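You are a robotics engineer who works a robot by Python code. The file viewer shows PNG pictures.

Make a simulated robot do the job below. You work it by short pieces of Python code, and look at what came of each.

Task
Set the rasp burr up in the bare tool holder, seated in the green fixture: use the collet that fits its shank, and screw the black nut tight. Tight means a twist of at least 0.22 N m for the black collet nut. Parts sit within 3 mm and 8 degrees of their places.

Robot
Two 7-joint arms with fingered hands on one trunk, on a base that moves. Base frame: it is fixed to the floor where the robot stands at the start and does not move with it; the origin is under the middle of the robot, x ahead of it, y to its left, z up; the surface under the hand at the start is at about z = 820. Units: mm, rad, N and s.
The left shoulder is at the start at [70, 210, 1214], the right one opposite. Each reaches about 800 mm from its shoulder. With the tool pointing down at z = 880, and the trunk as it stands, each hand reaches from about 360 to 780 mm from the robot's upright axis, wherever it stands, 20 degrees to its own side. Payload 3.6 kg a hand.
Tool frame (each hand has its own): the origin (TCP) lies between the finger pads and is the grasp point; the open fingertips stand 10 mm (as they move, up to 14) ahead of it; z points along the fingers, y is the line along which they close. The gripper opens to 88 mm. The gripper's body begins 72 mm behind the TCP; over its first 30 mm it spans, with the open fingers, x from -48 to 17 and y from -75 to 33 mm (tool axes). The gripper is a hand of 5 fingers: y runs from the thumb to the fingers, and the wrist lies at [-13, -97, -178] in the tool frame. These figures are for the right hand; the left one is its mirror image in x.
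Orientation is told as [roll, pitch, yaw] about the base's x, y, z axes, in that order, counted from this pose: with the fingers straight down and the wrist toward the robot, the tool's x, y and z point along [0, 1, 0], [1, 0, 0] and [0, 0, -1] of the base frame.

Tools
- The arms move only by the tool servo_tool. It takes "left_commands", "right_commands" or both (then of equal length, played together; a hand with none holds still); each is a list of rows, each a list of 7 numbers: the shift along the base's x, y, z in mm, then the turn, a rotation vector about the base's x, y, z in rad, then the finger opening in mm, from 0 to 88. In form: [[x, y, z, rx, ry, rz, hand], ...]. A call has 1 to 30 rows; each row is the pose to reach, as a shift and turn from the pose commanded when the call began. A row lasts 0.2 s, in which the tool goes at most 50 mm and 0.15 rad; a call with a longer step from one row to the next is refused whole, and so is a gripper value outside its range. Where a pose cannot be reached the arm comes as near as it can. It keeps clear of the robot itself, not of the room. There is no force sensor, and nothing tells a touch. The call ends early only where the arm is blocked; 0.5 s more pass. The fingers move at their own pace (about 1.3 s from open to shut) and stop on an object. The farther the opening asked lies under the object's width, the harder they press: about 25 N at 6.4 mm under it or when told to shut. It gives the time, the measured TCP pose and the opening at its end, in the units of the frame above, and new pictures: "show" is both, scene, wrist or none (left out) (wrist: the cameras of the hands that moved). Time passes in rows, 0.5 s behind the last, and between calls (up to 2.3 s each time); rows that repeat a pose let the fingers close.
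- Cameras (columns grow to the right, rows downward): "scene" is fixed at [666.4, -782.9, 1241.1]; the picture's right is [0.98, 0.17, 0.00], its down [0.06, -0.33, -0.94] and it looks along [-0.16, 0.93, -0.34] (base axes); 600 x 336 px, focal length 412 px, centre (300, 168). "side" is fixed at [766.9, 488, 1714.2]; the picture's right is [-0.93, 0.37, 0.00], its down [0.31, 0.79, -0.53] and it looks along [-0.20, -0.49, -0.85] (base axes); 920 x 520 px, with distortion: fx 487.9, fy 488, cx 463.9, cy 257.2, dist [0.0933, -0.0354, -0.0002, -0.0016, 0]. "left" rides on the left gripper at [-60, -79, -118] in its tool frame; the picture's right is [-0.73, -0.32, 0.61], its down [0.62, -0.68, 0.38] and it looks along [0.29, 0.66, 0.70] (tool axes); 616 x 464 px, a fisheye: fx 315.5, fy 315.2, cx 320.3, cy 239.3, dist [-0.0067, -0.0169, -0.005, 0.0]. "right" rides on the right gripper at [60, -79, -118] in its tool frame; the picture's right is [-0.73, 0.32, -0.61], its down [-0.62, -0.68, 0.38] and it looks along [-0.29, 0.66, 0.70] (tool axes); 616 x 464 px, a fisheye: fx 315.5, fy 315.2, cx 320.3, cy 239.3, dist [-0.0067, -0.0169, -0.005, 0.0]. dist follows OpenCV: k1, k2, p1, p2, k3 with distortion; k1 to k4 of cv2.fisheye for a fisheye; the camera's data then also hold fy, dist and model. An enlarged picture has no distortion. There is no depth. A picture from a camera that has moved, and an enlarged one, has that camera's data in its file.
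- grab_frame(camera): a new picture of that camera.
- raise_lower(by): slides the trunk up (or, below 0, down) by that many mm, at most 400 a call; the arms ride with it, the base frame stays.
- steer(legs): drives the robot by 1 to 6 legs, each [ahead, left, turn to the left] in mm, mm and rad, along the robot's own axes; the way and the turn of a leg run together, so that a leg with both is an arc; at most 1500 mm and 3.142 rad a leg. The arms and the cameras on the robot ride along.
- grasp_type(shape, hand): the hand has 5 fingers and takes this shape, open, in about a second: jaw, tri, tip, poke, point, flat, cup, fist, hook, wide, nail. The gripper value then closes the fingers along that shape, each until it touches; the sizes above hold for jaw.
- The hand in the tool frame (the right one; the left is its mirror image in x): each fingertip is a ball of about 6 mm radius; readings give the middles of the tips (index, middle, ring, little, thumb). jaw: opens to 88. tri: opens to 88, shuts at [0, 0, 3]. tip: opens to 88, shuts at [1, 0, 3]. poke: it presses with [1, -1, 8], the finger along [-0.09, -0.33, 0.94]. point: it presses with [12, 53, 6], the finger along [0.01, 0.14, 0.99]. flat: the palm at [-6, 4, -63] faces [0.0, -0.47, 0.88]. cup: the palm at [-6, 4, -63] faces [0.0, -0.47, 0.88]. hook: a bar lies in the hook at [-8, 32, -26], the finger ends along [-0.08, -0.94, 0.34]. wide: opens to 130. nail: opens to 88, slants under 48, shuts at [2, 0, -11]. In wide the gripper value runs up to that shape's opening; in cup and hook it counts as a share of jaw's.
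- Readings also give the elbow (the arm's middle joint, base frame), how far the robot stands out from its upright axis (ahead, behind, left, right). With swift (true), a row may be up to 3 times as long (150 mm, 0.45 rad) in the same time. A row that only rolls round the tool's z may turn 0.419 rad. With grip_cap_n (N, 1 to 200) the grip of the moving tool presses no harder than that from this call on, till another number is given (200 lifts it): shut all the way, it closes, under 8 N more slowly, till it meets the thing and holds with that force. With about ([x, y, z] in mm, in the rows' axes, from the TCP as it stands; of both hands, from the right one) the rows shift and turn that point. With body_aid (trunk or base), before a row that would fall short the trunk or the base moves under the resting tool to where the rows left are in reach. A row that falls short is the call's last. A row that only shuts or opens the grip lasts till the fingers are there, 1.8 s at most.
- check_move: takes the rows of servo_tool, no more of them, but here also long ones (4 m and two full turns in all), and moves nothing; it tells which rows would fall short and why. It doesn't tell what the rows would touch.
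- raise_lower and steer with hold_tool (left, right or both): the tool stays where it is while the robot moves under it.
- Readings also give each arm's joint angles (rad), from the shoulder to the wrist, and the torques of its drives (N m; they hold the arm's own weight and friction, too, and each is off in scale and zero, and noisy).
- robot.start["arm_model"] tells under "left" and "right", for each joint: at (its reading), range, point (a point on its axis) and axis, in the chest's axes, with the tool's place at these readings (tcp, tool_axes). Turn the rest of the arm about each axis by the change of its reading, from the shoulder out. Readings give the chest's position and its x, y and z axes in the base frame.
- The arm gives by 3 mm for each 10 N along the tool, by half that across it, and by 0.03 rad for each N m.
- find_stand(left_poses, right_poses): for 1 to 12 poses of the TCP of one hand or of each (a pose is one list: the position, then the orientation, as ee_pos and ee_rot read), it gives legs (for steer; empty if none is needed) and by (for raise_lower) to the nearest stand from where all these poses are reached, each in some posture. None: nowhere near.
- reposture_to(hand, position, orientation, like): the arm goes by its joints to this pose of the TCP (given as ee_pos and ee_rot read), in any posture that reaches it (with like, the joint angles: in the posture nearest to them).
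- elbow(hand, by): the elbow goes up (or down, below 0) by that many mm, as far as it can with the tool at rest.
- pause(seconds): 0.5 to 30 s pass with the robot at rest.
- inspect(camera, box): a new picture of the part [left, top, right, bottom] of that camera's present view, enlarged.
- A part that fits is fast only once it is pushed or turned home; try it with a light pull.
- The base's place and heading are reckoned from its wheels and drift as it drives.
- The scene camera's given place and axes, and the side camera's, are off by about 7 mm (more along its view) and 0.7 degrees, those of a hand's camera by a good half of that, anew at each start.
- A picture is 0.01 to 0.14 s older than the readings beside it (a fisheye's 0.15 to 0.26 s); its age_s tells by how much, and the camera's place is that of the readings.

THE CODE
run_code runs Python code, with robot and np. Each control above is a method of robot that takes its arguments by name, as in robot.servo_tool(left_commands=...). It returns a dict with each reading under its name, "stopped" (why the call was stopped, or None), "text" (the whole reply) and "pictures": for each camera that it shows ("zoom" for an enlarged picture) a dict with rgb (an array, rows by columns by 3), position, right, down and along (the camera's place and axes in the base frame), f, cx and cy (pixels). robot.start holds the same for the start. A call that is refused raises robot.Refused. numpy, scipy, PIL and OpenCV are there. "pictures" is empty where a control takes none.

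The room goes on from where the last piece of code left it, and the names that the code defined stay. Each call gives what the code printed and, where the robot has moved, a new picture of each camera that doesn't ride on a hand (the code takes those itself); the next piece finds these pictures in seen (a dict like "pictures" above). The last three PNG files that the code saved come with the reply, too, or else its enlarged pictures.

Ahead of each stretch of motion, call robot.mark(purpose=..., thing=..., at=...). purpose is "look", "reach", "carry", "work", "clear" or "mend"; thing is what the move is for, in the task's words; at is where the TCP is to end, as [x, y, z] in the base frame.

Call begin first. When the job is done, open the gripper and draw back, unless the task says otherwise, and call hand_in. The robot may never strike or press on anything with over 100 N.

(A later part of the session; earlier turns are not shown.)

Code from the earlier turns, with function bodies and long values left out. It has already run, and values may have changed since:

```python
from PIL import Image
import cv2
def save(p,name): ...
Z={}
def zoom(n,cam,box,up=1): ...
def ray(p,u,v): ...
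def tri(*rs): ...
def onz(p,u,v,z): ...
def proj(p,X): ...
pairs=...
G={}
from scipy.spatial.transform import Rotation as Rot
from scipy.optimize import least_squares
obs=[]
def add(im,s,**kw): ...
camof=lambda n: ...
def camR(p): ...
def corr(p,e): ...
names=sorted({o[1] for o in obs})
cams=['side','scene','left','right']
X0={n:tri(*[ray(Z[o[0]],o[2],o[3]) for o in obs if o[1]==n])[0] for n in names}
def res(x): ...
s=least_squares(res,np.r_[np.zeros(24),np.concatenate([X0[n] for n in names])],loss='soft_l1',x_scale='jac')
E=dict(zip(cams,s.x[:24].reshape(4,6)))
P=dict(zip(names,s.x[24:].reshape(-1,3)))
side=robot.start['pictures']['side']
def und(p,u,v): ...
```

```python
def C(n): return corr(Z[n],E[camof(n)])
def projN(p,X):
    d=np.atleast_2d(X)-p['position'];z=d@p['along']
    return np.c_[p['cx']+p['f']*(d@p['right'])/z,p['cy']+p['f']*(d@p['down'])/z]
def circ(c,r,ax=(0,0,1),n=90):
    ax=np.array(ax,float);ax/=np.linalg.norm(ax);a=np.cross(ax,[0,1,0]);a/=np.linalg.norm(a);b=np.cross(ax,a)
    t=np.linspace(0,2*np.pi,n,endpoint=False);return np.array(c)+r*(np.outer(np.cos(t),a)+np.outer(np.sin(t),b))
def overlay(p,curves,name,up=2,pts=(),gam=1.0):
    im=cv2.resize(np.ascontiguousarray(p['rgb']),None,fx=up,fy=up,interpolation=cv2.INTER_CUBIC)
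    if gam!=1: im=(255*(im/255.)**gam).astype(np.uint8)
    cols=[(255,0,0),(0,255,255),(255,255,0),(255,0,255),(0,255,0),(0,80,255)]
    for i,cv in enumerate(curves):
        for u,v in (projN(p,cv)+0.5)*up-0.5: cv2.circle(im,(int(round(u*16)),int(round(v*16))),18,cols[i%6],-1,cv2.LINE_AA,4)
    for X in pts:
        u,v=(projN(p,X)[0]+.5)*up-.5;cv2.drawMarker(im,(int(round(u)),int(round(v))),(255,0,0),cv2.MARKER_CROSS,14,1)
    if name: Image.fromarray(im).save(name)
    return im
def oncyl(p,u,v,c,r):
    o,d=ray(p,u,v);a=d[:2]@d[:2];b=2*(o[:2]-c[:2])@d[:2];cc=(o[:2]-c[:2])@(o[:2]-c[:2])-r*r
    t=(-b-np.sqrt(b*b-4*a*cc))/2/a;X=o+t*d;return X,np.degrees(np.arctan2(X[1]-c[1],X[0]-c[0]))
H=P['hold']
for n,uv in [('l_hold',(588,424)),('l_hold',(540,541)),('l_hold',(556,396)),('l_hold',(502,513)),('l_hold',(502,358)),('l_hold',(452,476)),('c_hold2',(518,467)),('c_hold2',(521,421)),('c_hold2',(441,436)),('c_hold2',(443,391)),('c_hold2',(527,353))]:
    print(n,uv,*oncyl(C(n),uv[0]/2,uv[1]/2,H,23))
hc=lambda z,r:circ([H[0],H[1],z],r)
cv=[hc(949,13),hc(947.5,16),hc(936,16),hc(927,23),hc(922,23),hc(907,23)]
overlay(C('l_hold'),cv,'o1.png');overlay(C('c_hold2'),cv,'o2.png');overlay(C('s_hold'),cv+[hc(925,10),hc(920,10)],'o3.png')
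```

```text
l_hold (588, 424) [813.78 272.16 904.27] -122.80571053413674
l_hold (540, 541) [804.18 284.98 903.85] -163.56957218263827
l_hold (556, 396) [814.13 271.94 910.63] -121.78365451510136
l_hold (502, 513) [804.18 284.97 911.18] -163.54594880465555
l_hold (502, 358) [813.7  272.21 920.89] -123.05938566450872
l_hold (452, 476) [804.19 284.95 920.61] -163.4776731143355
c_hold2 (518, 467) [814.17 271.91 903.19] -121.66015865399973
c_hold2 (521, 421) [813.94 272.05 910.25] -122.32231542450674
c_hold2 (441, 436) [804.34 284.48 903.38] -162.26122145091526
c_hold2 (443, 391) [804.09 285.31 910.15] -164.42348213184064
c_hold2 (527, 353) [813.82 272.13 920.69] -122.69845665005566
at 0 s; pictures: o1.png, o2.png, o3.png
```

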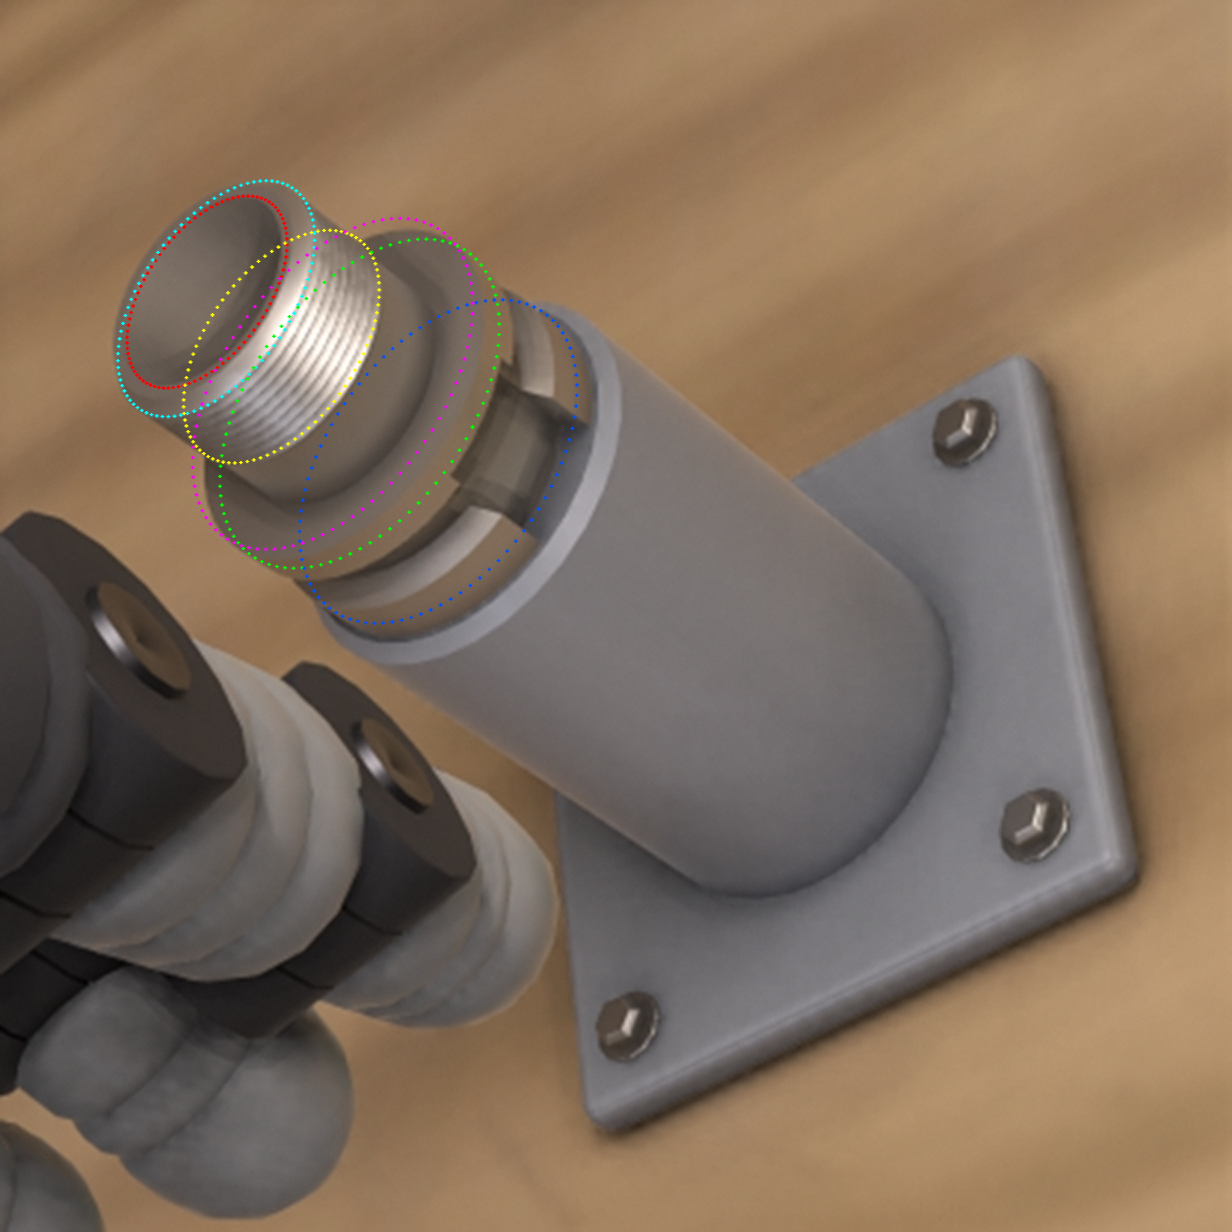

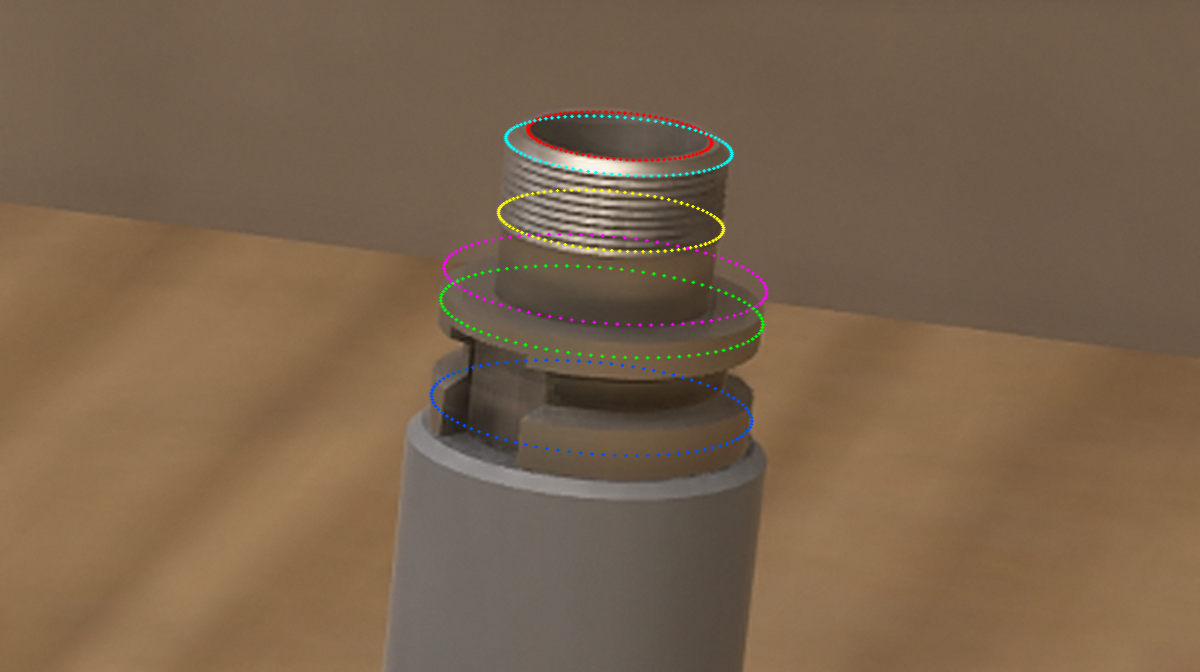

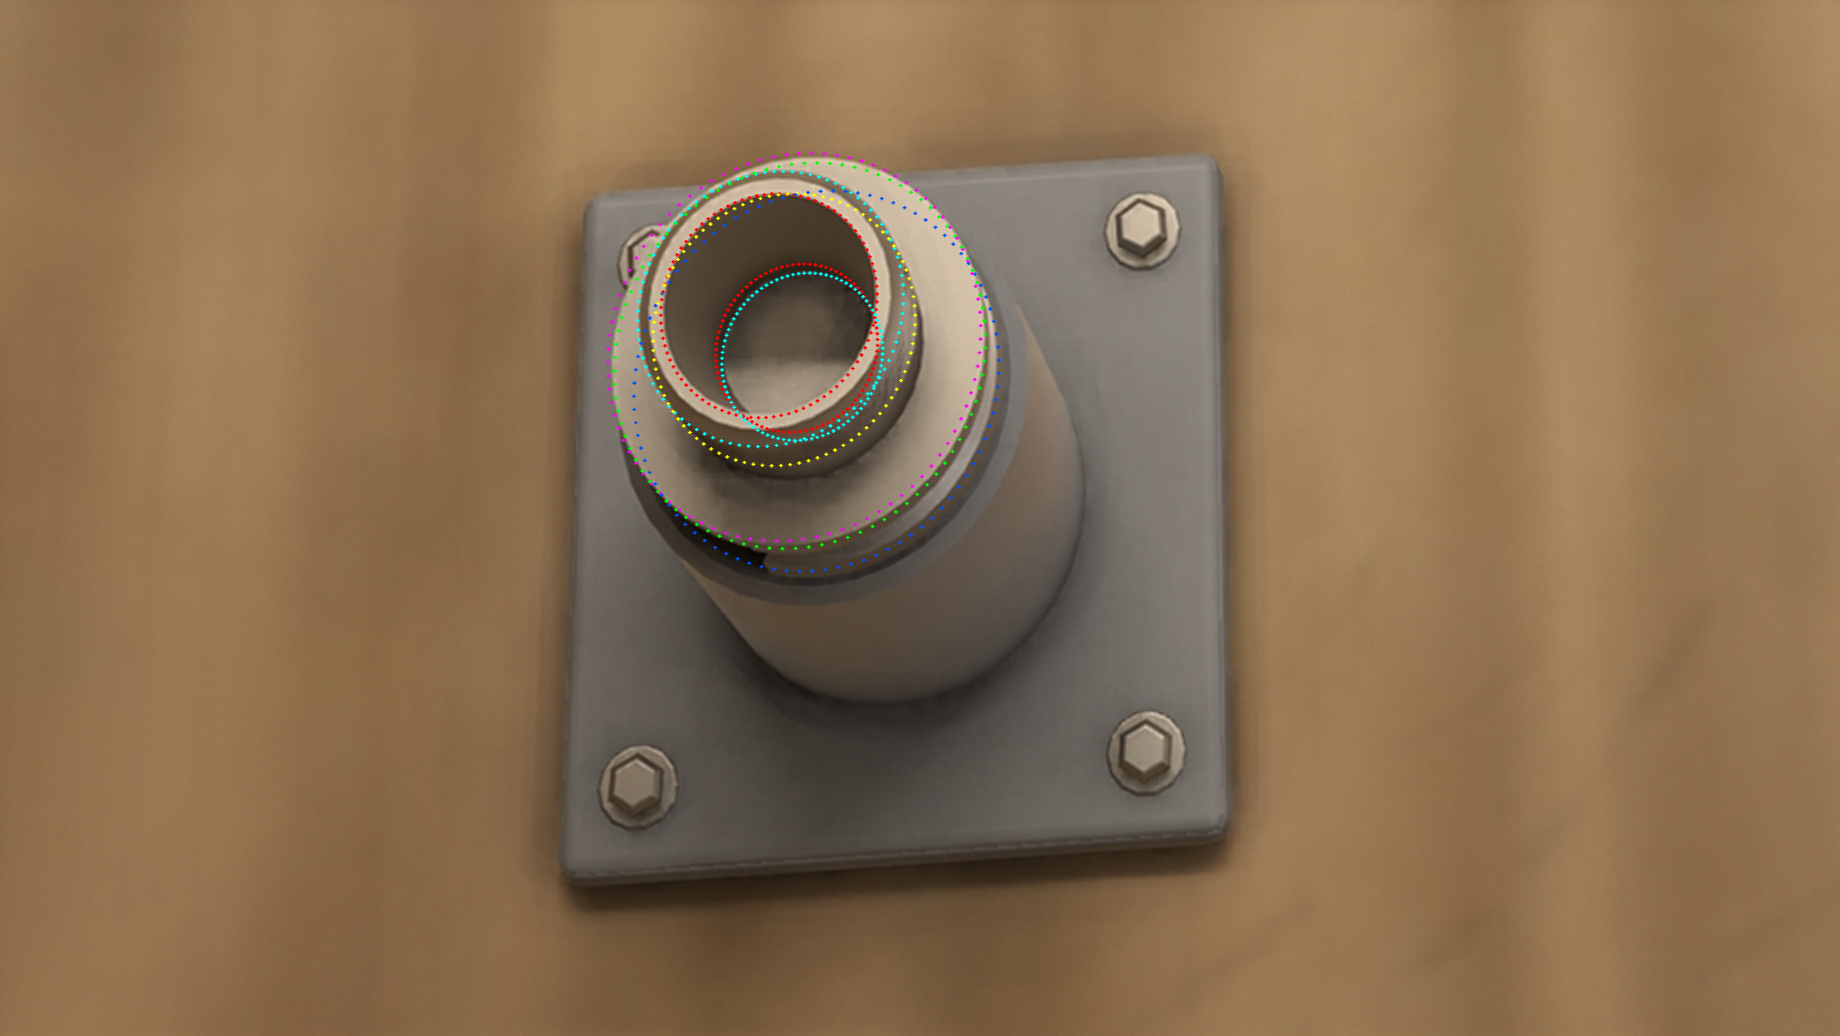

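```python
zoom('c_rh','scene',[160,50,290,175],3)
zoom('s_lh','side',[510,220,650,335],1)
zoom('s_rh','side',[400,0,530,95],1)
```

```text
c_rh {'f': 1106.9, 'cx': 501.6, 'cy': 317.2} (336, 600, 3)
s_lh {'f': 2201.4, 'cx': -59.2, 'cy': 167.4} (518, 920, 3)
s_rh {'f': 2769.1, 'cx': 453.1, 'cy': 1427.1} (518, 920, 3)
at 0 s; pictures: c_rh.png, s_lh.png, s_rh.png
```

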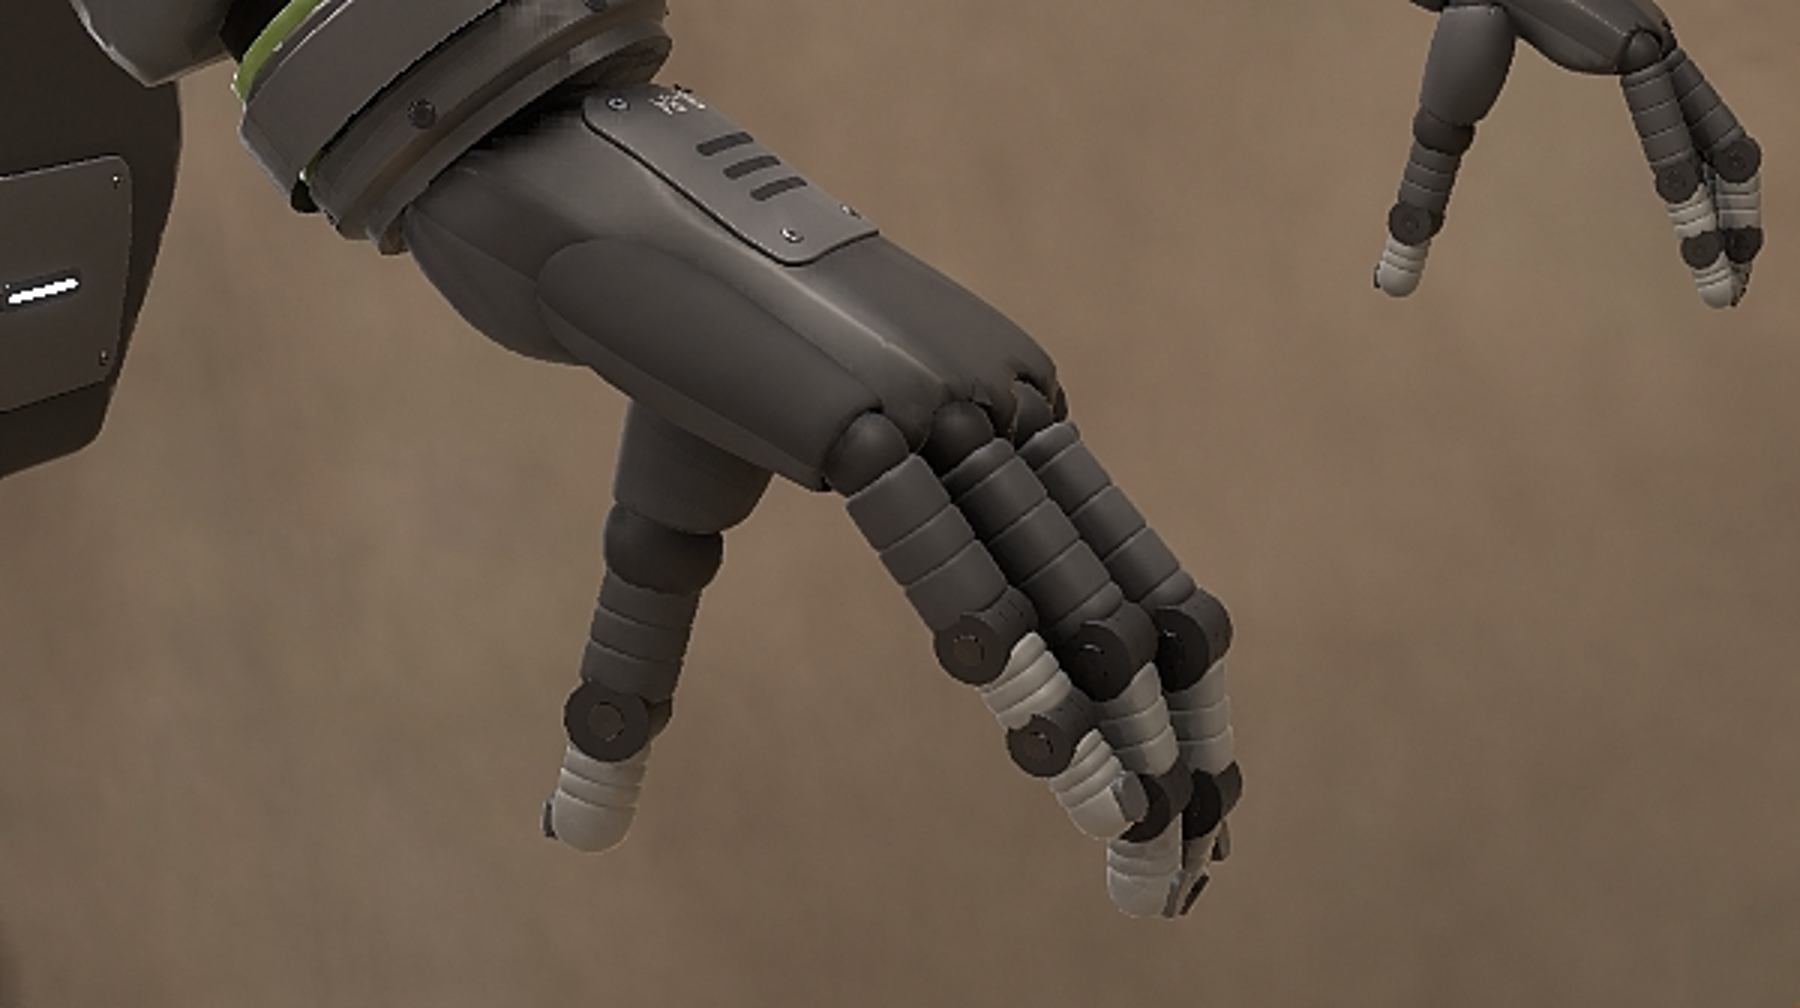

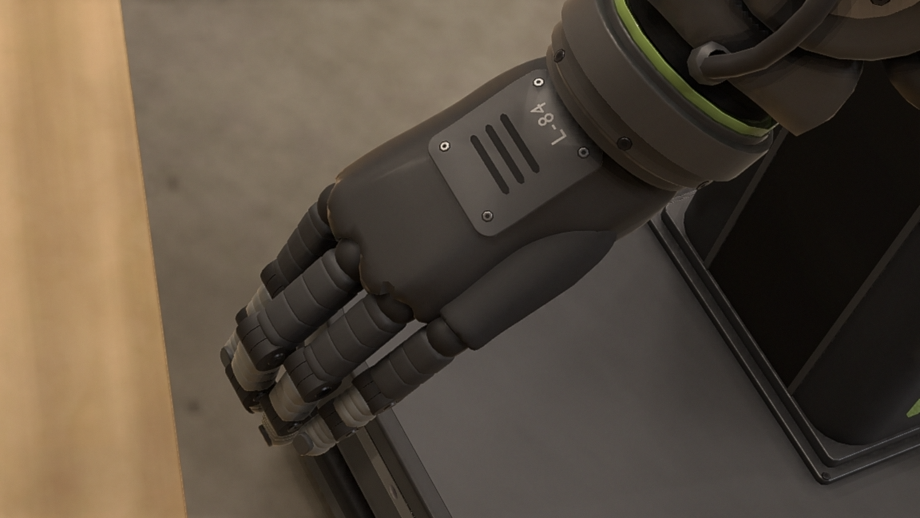

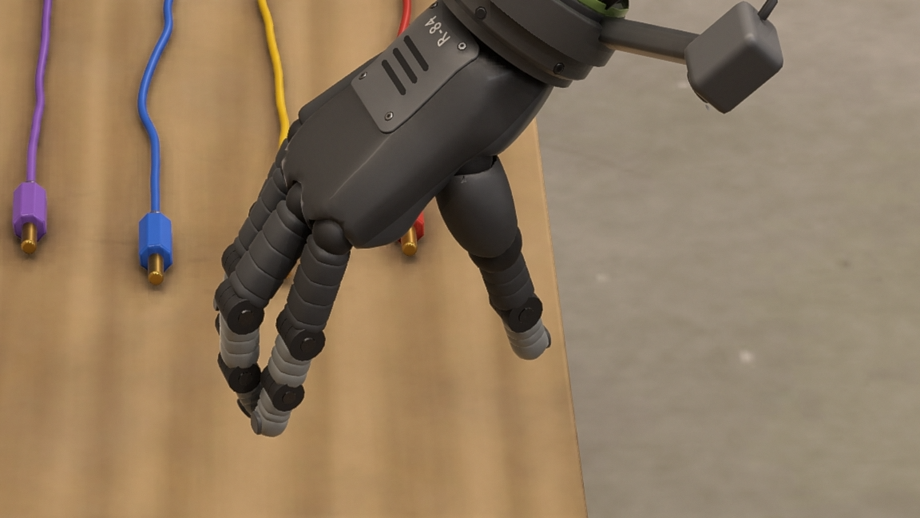

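```python
R0=np.array([[0,1,0],[1,0,0],[0,0,-1.]]).T
def Rof(rpy): return Rot.from_euler('xyz',rpy).as_matrix()@R0
def tips(r,h): return np.array(r[h+'_ee_pos'])+np.array(r[h+'_fingertips'])@Rof(r[h+'_ee_rot']).T
def ball(p,c,r=6): return circ(c,r,np.array(c)-p['position'],40)
st=robot.start
zoom('l_th','left',[200,190,400,420],1);zoom('r_th','right',[240,190,440,420],1)
ims=[]
for n,h in [('l_th','left'),('r_th','right')]:
    p=C(n);ims.append(overlay(p,[ball(p,t) for t in tips(st,h)],None,up=2))
Image.fromarray(ims[0]).save('o1.png');Image.fromarray(ims[1]).save('o2.png')
p=C('c_rh');a=overlay(p,[ball(p,t) for h in('left','right') for t in tips(st,h)],None,up=3)
p=C('s_rh');b=overlay(p,[ball(p,t) for t in tips(st,'right')],None,up=2)
Image.fromarray(np.vstack([a[150:],b[400:,:1800]])).save('o3.png')
print(st['left_ee_rot'],Z['l_th']['right'],Z['l_th']['position'],repr(Z['l_th']['along'][0]))
```

```text
l_th {'f': 717.4, 'cx': 367.6, 'cy': 119.0} (616, 616, 3)
r_th {'f': 717.8, 'cx': 249.8, 'cy': 119.1} (616, 616, 3)
[0.0, 0.003, 0.0] [-0.32 -0.73 -0.61] [ 440.4  173.5 1213.6] np.float64(0.6562)
at 0 s; pictures: o1.png, o2.png, o3.png
```

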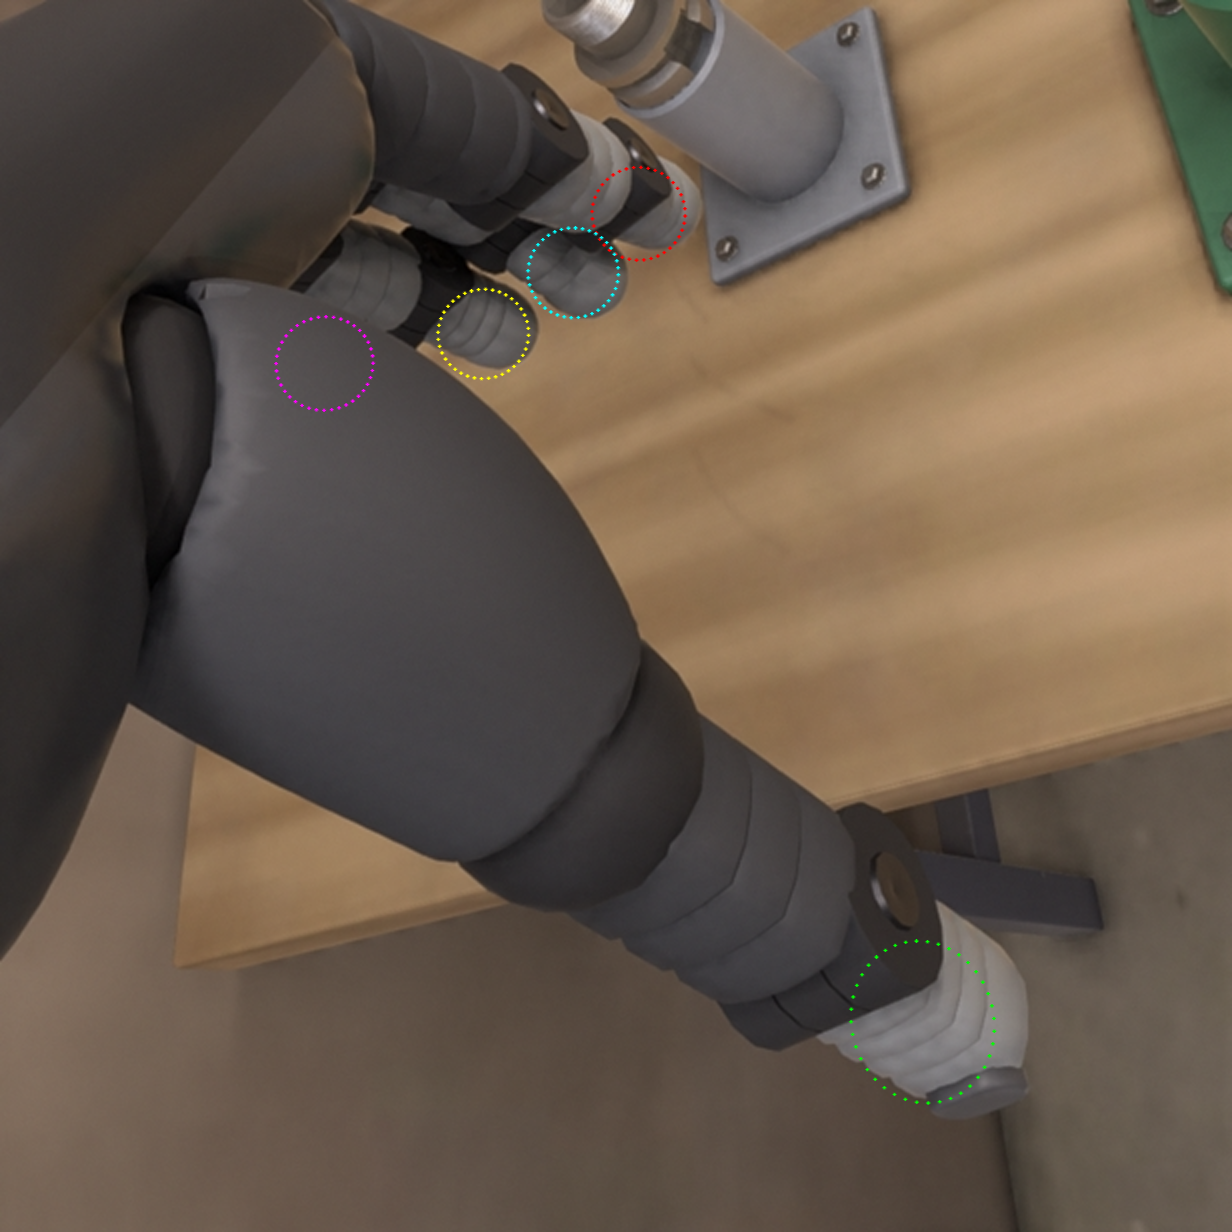

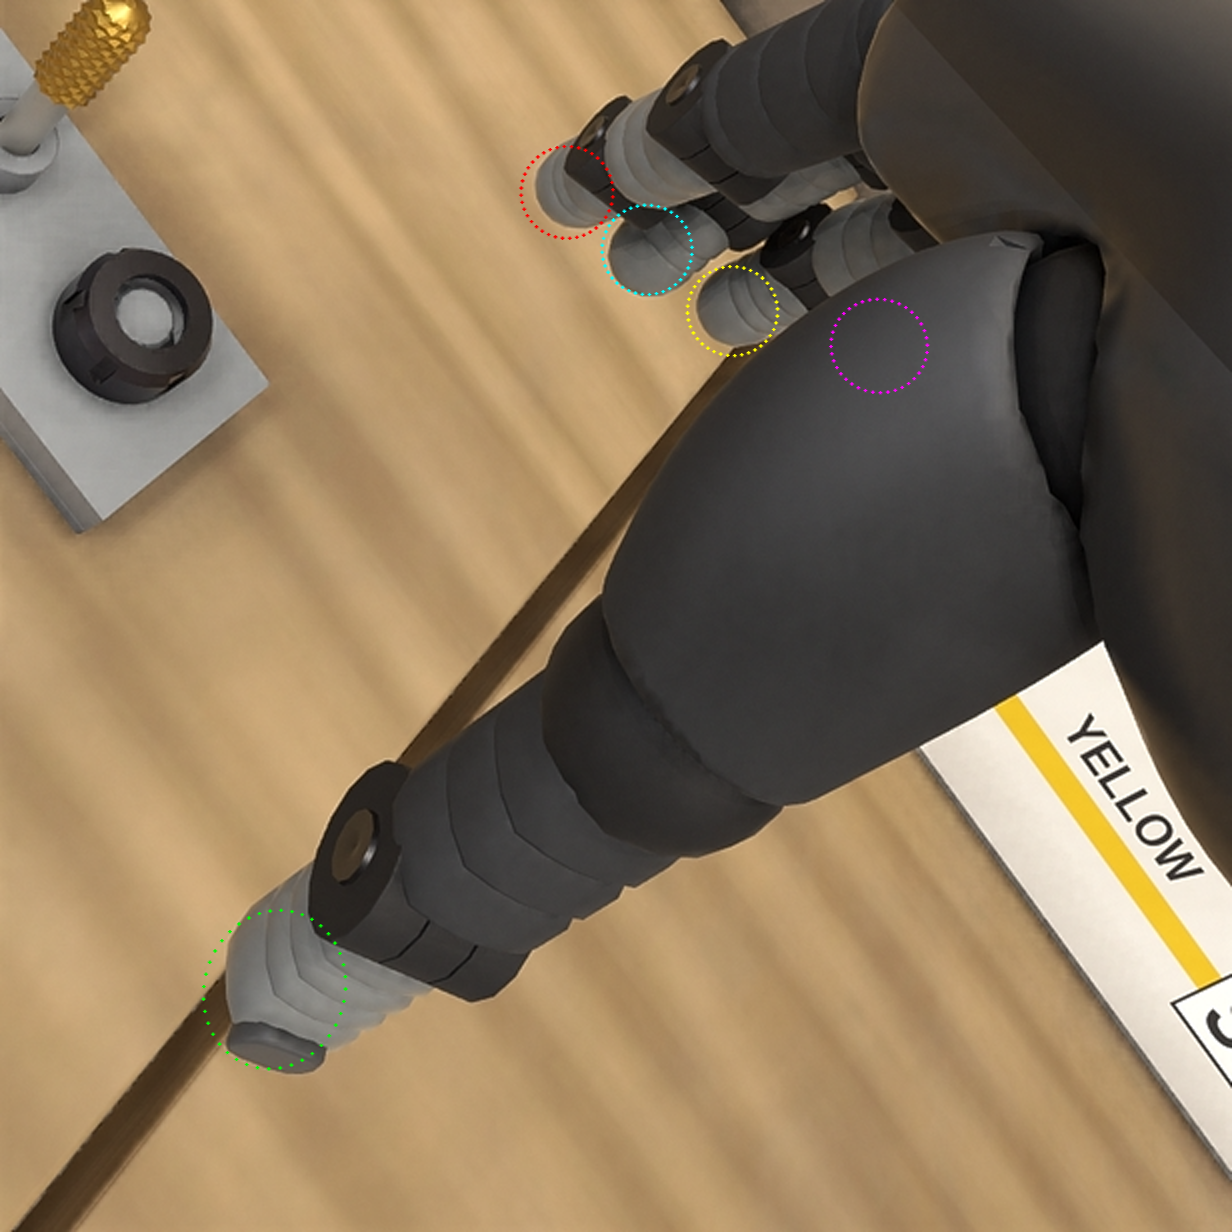

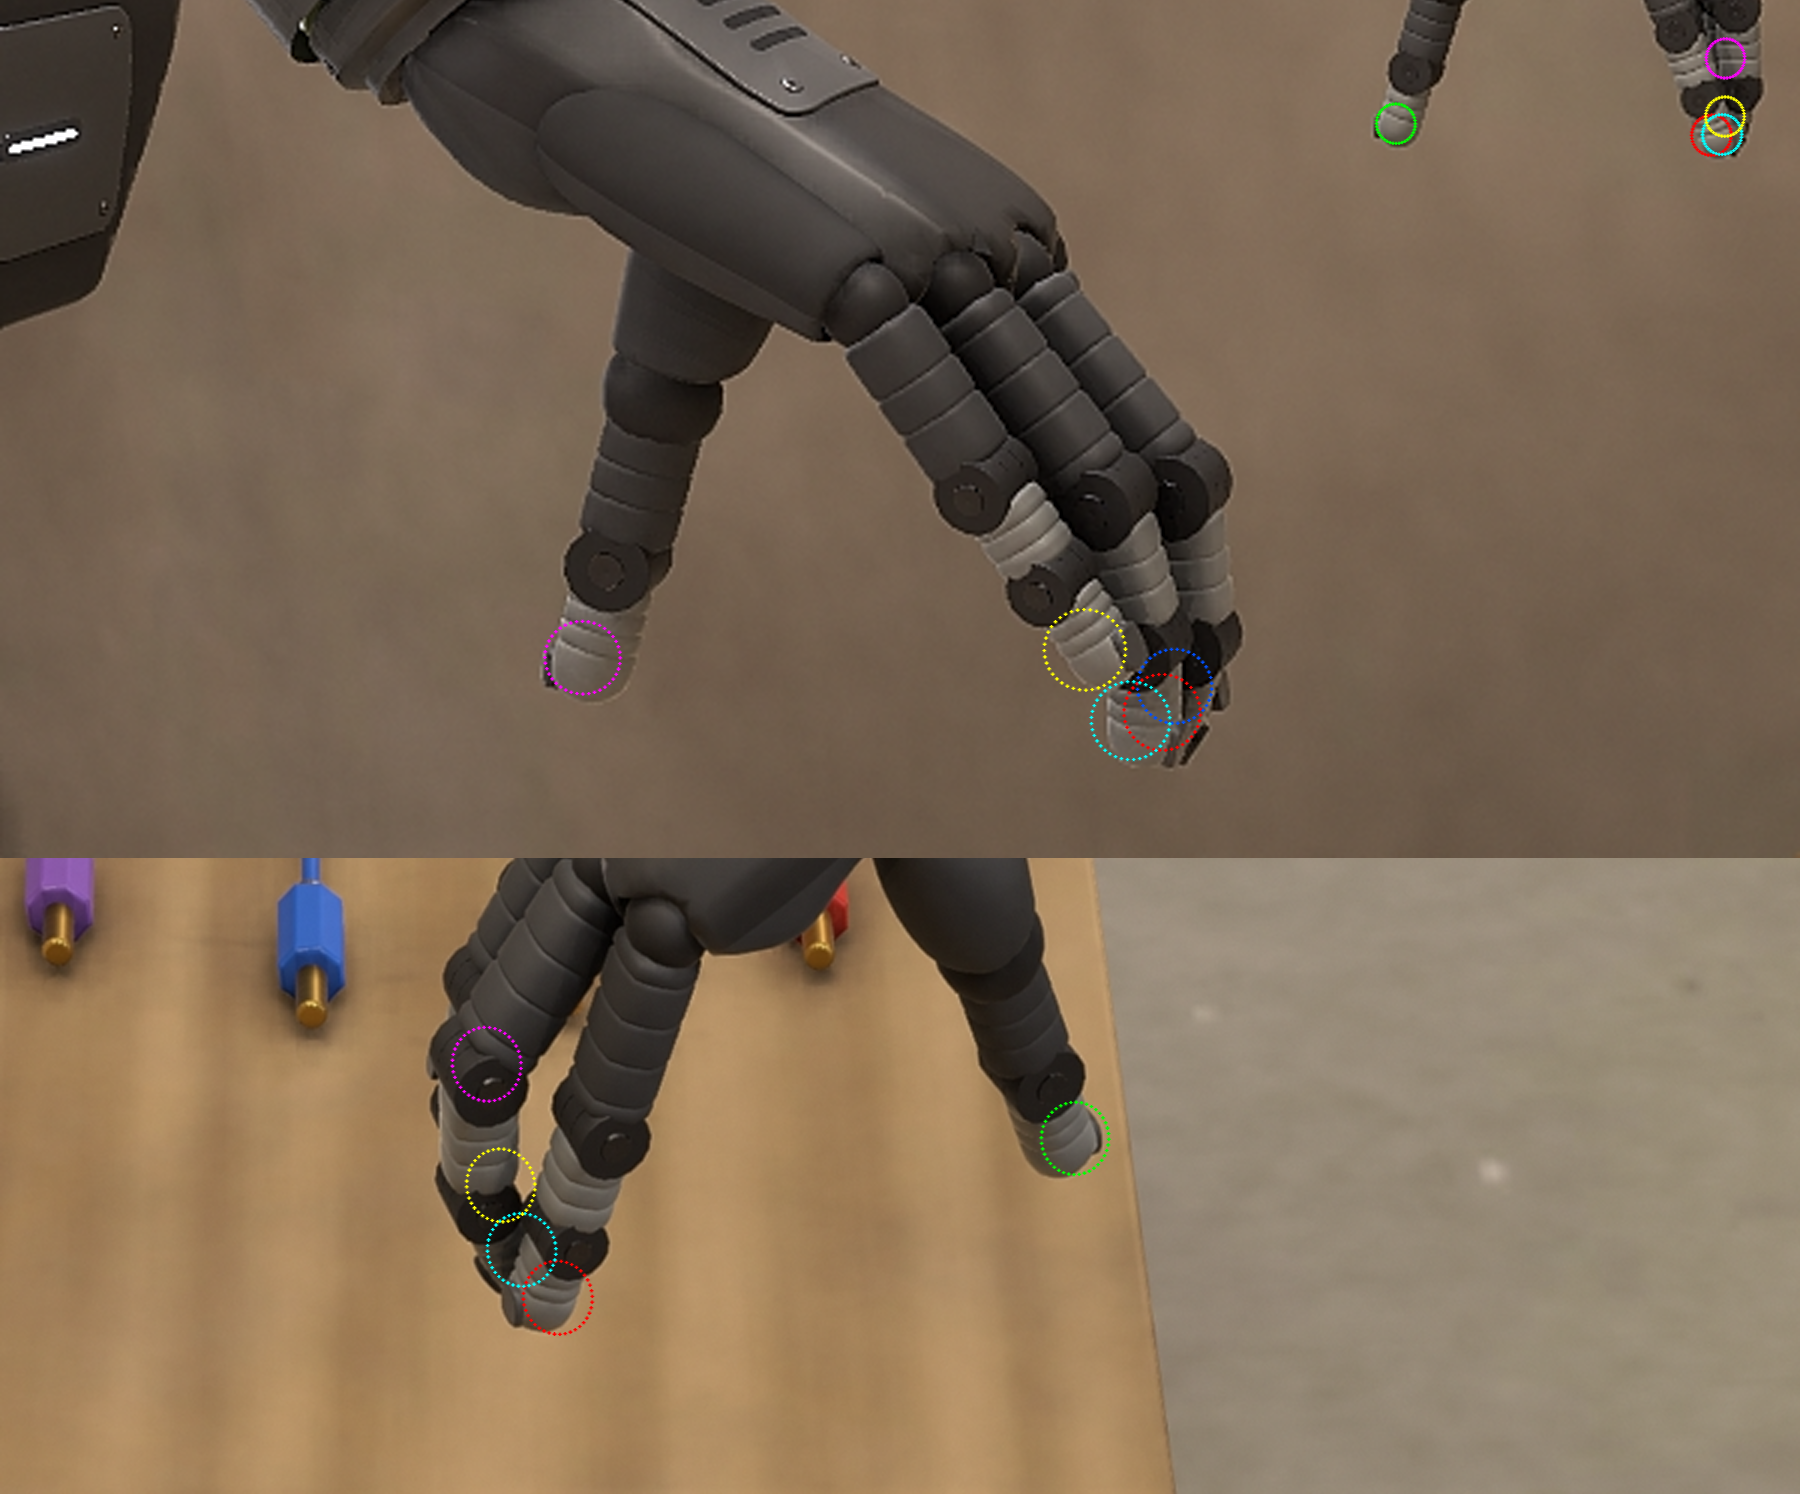

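```python
AM=st['arm_model']
def rotm(a,t):
    K=np.array([[0,-a[2],a[1]],[a[2],0,-a[0]],[-a[1],a[0],0]]);return np.eye(3)+np.sin(t)*K+(1-np.cos(t))*K@K
MD={h:dict(at=np.array(AM[h]['at']),pt=np.array(AM[h]['point']),ax=np.array(AM[h]['axis'])/np.linalg.norm(AM[h]['axis'],axis=1)[:,None],tcp=np.array(AM[h]['tcp']),R=np.array(AM[h]['tool_axes']).T,lim=np.array(AM[h]['range'])) for h in AM}
def fk(h,q):
    m=MD[h];R=np.eye(3);t=np.zeros(3);pts=[];axs=[]
    for i in range(7):
        pts.append(R@m['pt'][i]+t);axs.append(R@m['ax'][i])
        Ri=rotm(m['ax'][i],q[i]-m['at'][i]);t=t+R@(m['pt'][i]-Ri@m['pt'][i]);R=R@Ri
    return R@m['tcp']+t,R@m['R'],np.array(pts),np.array(axs)
def ik(h,p,R,q0,it=60,center=0.0):
    q=np.array(q0,float);lim=MD[h]['lim'];mid=lim.mean(1);half=(lim[:,1]-lim[:,0])/2
    for k in range(it):
        pp,RR,pts,axs=fk(h,q)
        e=np.r_[(p-pp)/300,Rot.from_matrix(R@RR.T).as_rotvec()]
        if np.linalg.norm(e)<2e-4 and (center==0 or k>25):break
        J=np.vstack([np.cross(axs,pp-pts).T/300,axs.T]);w=np.ones(7)
        for _ in range(2):
            Jw=J*w;Ji=Jw.T@np.linalg.inv(Jw@Jw.T+1e-4*np.eye(6));dq=Ji@e
            if center and k<25: dq+=w*((np.eye(7)-Ji@Jw)@(-center*((q-mid)/half)**5))
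            w=np.where(((q<=lim[:,0]+1e-6)&(dq<0))|((q>=lim[:,1]-1e-6)&(dq>0)),0,w)
        dq*=min(1,0.3/(np.abs(dq).max()+1e-9));q=np.clip(q+dq,lim[:,0],lim[:,1])
    return q,np.linalg.norm(e)<2e-3
def Rz(a): return rotm(np.array([0,0,1.]),a)
def Rtool(yaw,tilt=0,pitch=0): return Rz(yaw)@R0@rotm(np.array([0,1.,0]),tilt)@rotm(np.array([1.,0,0]),pitch)
def yawrange(h,pc,tilt=0,y0=None):
    y0=np.arctan2(pc[1]-(210 if h=='left' else -210),pc[0]-70)
    q,ok=ik(h,pc,Rtool(y0,tilt),MD[h]['at'],100,0.3)
    if not ok: return None
    out=[]
    for s in(-1,1):
        qq=q.copy();y=y0
        while abs(y-y0)<3.5:
            q2,ok=ik(h,pc,Rtool(y+s*0.15,tilt),qq,40,0.2)
            if not ok:break
            qq=q2;y+=s*0.15
        out.append(round(np.degrees(y)))
    return out
for pc in [(450,0,-270),(500,0,-270),(550,0,-270),(550,100,-270),(500,-100,-270),(450,-100,-270),(450,0,-350),(500,0,-200),(400,0,-270)]:
    pc=np.array(pc,float);print(pc,yawrange('right',pc),yawrange('right',pc,0.4),yawrange('right',pc,-0.4))
print(robot.find_stand(left_poses=[[826,291,940,0,0,0.5],[826,291,1030,0,0,0.5],[697,122,945,0,0,-0.45]],right_poses=[[697,122,950,0,0,0],[697,122,950,0,0,1.5],[622,-286,850,0,0,0],[680,-118,850,0,0,0]])['text'])
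```

```text
[ 450.    0. -270.] None None None
[ 500.    0. -270.] None None None
[ 550.    0. -270.] None None None
[ 550.  100. -270.] None None None
[ 500. -100. -270.] None [-11, 40] None
[ 450. -100. -270.] [16, 93] [-10, 59] None
[ 450.    0. -350.] None None None
[ 500.    0. -200.] None None None
[ 400.    0. -270.] None None None
legs: [[225.0, 0.0, 0.0]]
by: 0.0
at 0 s; pictures: scene, side
```

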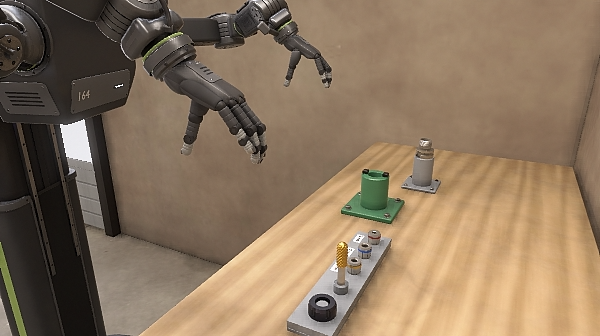

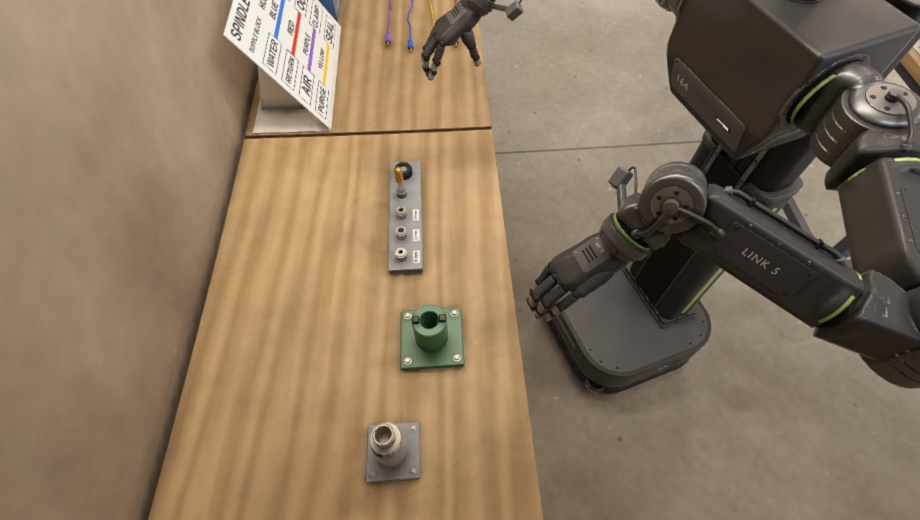

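```python
def ik(h,p,R,q0,center=0.01):
    lim=MD[h]['lim'];mid=lim.mean(1);half=(lim[:,1]-lim[:,0])/2
    def f(q):
        pp,RR,_,_=fk(h,q);return np.r_[(pp-p)/300,Rot.from_matrix(RR@R.T).as_rotvec(),center*((q-mid)/half)**3]
    def J(q):
        pp,RR,pts,axs=fk(h,q);return np.vstack([np.cross(axs,pp-pts).T/300,axs.T,np.diag(center*3*((q-mid)/half)**2/half)])
    s=least_squares(f,np.clip(q0,lim[:,0]+1e-4,lim[:,1]-1e-4),J,bounds=(lim[:,0],lim[:,1]),max_nfev=60)
    return s.x,np.linalg.norm(s.fun[:6])<4e-3
def yawrange(h,pc,tilt=0,y0=None,q0=None,verbose=False):
    y0=np.arctan2(pc[1]-(210 if h=='left' else -210),pc[0]-70)+(0.5 if h=='right' else -0.5)
    q,ok=ik(h,pc,Rtool(y0,tilt),MD[h]['at'] if q0 is None else q0)
    if not ok: return None
    out=[]
    for s in(-1,1):
        qq=q.copy();y=y0
        while abs(y-y0)<3.5:
            q2,ok=ik(h,pc,Rtool(y+s*0.15,tilt),qq)
            if not ok:break
            qq=q2;y+=s*0.15
            if verbose: print(round(np.degrees(y)),qq,fk(h,qq)[2][3])
        out.append(round(np.degrees(y)))
    return out
for pc in [(450,0,-270),(500,0,-270),(550,0,-270),(550,100,-270),(470,120,-270),(500,-100,-270),(450,-100,-270),(450,0,-350),(500,0,-200),(400,0,-270)]:
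    pc=np.array(pc,float);print(pc,yawrange('right',pc),yawrange('right',pc,0.4),yawrange('right',pc,-0.4))
yawrange('right',np.array([480,0,-270.]),verbose=True)
```

```text
[ 450.    0. -270.] None None None
[ 500.    0. -270.] None None None
[ 550.    0. -270.] None None None
[ 550.  100. -270.] None None None
[ 470.  120. -270.] None None None
[ 500. -100. -270.] [26, 69] None None
[ 450. -100. -270.] [19, 96] [28, 45] None
[ 450.    0. -350.] None None None
[ 500.    0. -200.] None None None
[ 400.    0. -270.] None None None
at 0 s; pictures: none, as the robot has not moved
```

```python
rng=np.random.default_rng(0)
for h in('left','right'):
    q=np.array(st[h+'_joint angles']);print(fk(h,q)[0]+st['chest position'],fk(h,np.zeros(7))[0],fk(h,np.zeros(7))[2],fk(h,np.zeros(7))[3])
def sols(h,p,R,n=12):
    lim=MD[h]['lim'];out=[]
    for i in range(n):
        q,ok=ik(h,p,R,rng.uniform(lim[:,0],lim[:,1]))
        if ok and not any(np.abs(q-o).max()<0.3 for o in out): out.append(q)
    return out
for yaw in(-0.5,0,0.5,1,1.5,2,2.5):
    print(yaw)
    for q in sols('right',np.array([480,0,-270.]),Rtool(yaw)): print('   ',q,fk('right',q)[2][3])
```

```text
[ 515.96  233.96 1097.12] [  39.18  197.56 -798.05] [[  67.1   142.4     0.3 ]
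 [  67.1   210.3     0.3 ]
 [  67.29  210.27  -91.8 ]
 [  96.84  210.31 -306.4 ]
 [  67.91  210.25 -399.6 ]
 [  68.4   210.29 -597.65]
 [  68.51  210.27 -652.75]] [[ 0. -1.  0.]
 [ 1.  0.  0.]
 [-0.  0.  1.]
 [-0. -1.  0.]
 [-0.  0.  1.]
 [ 0. -1.  0.]
 [-0.  0.  1.]]
[ 483.45 -291.6  1084.72] [  39.33 -197.67 -798.19] [[  67.1  -142.3     0.3 ]
 [  67.1  -210.2     0.3 ]
 [  67.31 -210.2   -91.78]
 [  96.96 -210.26 -306.47]
 [  68.05 -210.25 -399.72]
 [  68.53 -210.24 -597.74]
 [  68.67 -210.27 -652.77]] [[ 0. -1.  0.]
 [-1.  0. -0.]
 [ 0. -0. -1.]
 [-0. -1.  0.]
 [ 0. -0. -1.]
 [-0. -1.  0.]
 [ 0. -0. -1.]]
-0.5
    [ 1.97 -0.02 -2.29  1.81  1.29 -1.21  2.38] [ 356.73 -181.54  101.74]
    [ 1.99 -0.04 -2.32  1.81 -1.83  1.18 -0.75] [ 353.85 -175.44  107.84]
0
    [ 1.83  0.24 -2.15  1.95  0.92 -1.15  1.97] [ 364.7  -260.02   63.17]
    [ 1.88  0.21 -2.21  1.95 -2.2   1.1  -1.13] [ 362.79 -250.2    77.55]
0.5
    [ 1.55  0.51 -1.85  1.97  0.81 -1.02  1.25] [ 348.85 -334.45  -13.11]
1
    [ 1.35  0.6  -1.61  1.87  1.13 -0.86  0.38] [ 330.94 -358.48  -58.02]
    [ 1.62  0.55 -1.93  1.87 -1.95  0.64 -2.62] [ 342.98 -347.57    4.68]
1.5
    [ 1.51  0.54 -1.78  1.68 -1.34  0.74  2.63] [ 343.95 -343.81  -22.14]
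    [ 1.34  0.56 -1.56  1.68  1.65 -0.89 -0.48] [ 336.36 -347.26  -60.64]
2
    [ 1.55  0.41 -1.85  1.43 -0.9   1.    1.88] [ 359.91 -305.68  -11.69]
    [ 1.44  0.43 -1.67  1.43  2.07 -1.09 -1.19] [ 355.54 -310.81  -40.64]
2.5
    [ 1.66  0.19 -2.07  1.16 -0.61  1.28  1.3 ] [ 373.37 -242.39   13.09]
at 0 s; pictures: none, as the robot has not moved
```

```python
qg=np.array([1.5,0.55,-1.8,1.95,0.9,-1.0,1.0])
for pc in [(450,0,-260),(500,0,-260),(550,0,-260),(500,60,-260),(470,120,-260),(500,-100,-260),(450,-100,-260),(480,30,-350),(480,30,-180)]:
    pc=np.array(pc,float);print(pc,yawrange('right',pc,0,q0=qg),yawrange('right',pc,0.44,q0=qg))
for pc in [(481,-178,-360),(445,-287,-300),(422,-346,-365),(544,-202,-360),(544,-317,-300),(544,-379,-365)]:
    pc=np.array(pc,float);print(pc,yawrange('right',pc,0,q0=qg),yawrange('right',pc,0.44,q0=qg))
for pc in [(626,231,-275),(626,231,-180),(556,232,-275),(556,232,-180),(497,62,-270),(497,62,-170)]:
    pc=np.array(pc,float);print('L',pc,yawrange('left',pc,0,q0=qg))
yawrange('right',np.array([490,40,-260.]),0.44,q0=qg,verbose=True)
```

```text
[ 450.    0. -260.] [-106, 169] [-37, 118]
[ 500.    0. -260.] [-83, 149] [-48, 106]
[ 550.    0. -260.] [-77, 130] [-59, 87]
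[ 500.   60. -260.] [-60, 147] [-51, 104]
[ 470.  120. -260.] [-35, 146] [-44, 103]
[ 500. -100. -260.] [-103, 155] [-52, 103]
[ 450. -100. -260.] [-110, 182] [-41, 122]
[ 480.   30. -350.] [-79, 154] [-44, 111]
[ 480.   30. -180.] [-79, 145] [-53, 102]
[ 481. -178. -360.] [-113, 179] [-53, 110]
[ 445. -287. -300.] [-112, 163] [-69, 103]
[ 422. -346. -365.] [-113, 197] [-104, 102]
[ 544. -202. -360.] [-108, 124] [-74, 81]
[ 544. -317. -300.] [-113, 110] [-87, 59]
[ 544. -379. -365.] [-128, 95] [-103, 43]
L [ 626.  231. -275.] [-87, 94]
L [ 626.  231. -180.] [-87, 85]
L [ 556.  232. -275.] [-121, 103]
L [ 556.  232. -180.] [-112, 86]
L [ 497.   62. -270.] [-159, 98]
L [ 497.   62. -170.] [-142, 90]
51 [ 1.24  0.51 -1.44  1.6   1.58 -0.83  0.22] [ 335.2  -333.94  -88.06]
42 [ 1.23  0.54 -1.45  1.69  1.38 -0.79  0.51] [ 330.48 -342.68  -89.58]
34 [ 1.23  0.56 -1.47  1.78  1.17 -0.79  0.81] [ 327.78 -348.11  -89.28]
25 [ 1.24  0.57 -1.51  1.84  0.97 -0.82  1.11] [ 327.79 -350.04  -86.2 ]
16 [ 1.27  0.56 -1.56  1.9   0.8  -0.89  1.4 ] [ 330.94 -348.14  -79.45]
8 [ 1.33  0.54 -1.64  1.94  0.68 -0.97  1.67] [ 337.3  -341.77  -68.11]
-1 [ 1.4   0.49 -1.73  1.97  0.61 -1.07  1.92] [ 346.48 -329.98  -50.66]
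-9 [ 1.51  0.43 -1.85  1.98  0.6  -1.16  2.18] [ 357.09 -311.28  -25.86]
-18 [ 1.62  0.33 -1.97  1.98  0.64 -1.23  2.42] [ 366.15 -284.68    4.62]
-27 [ 1.73  0.22 -2.08  1.96  0.74 -1.27  2.65] [ 370.49 -251.93   35.15]
-35 [ 1.82  0.1  -2.16  1.92  0.86 -1.3   2.83] [ 369.34 -217.39   60.27]
-44 [ 1.88 -0.01 -2.22  1.87  1.01 -1.31  2.98] [ 364.19 -184.69   78.3 ]
68 [ 1.29  0.41 -1.48  1.4   1.91 -0.97 -0.26] [ 348.94 -307.26  -78.09]
77 [ 1.33  0.35 -1.52  1.28  2.05 -1.06 -0.47] [ 356.72 -289.34  -69.38]
85 [ 1.37  0.28 -1.59  1.16  2.17 -1.16 -0.67] [ 363.9  -268.04  -59.42]
94 [ 1.41  0.2  -1.66  1.02  2.28 -1.27 -0.85] [ 369.44 -243.12  -49.74]
102 [ 1.45  0.11 -1.74  0.88  2.37 -1.38 -1.03] [ 372.35 -214.49  -42.15]
at 0 s; pictures: none, as the robot has not moved
```

```python
p=C('l_th');n_=np.array([.951,-.309]);t_=np.array([.309,.951])
for uv,z in [((1100,928),0),((1095,880),40),((178,965),820),((1230,710),820)]:
    X=onz(p,uv[0]/2,uv[1]/2,z);print(X,'depth',X[:2]@n_,'lat',X[:2]@t_)
for X in [(374+11,-277),(207+267,82-230),(207+267,82+230)]: print(np.array(X)@n_,np.array(X)@t_)
zoom('r_floor','right',[0,250,260,464],1)
zoom('c_low','scene',[0,150,300,336],2)
```

```text
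[738.51 648.63   0.  ] depth 501.8955209539552 lat 845.0495133026596
[760.16 618.22  40.  ] depth 531.8872332018627 lat 822.8144815914046
[708.6  706.08 820.  ] depth 455.6964045918271 lat 890.4381223636216
[562.97 263.92 820.  ] depth 453.8337572453932 lat 424.9443338176531
451.728 -144.462
496.50600000000003 5.718000000000014
354.366 443.178
r_floor {'f': 292.0, 'cx': 625.9, 'cy': -10.3} (616, 616, 3)
c_low {'f': 743.9, 'cx': 541.9, 'cy': 32.5} (336, 600, 3)
at 0 s; pictures: r_floor.png, c_low.png
```

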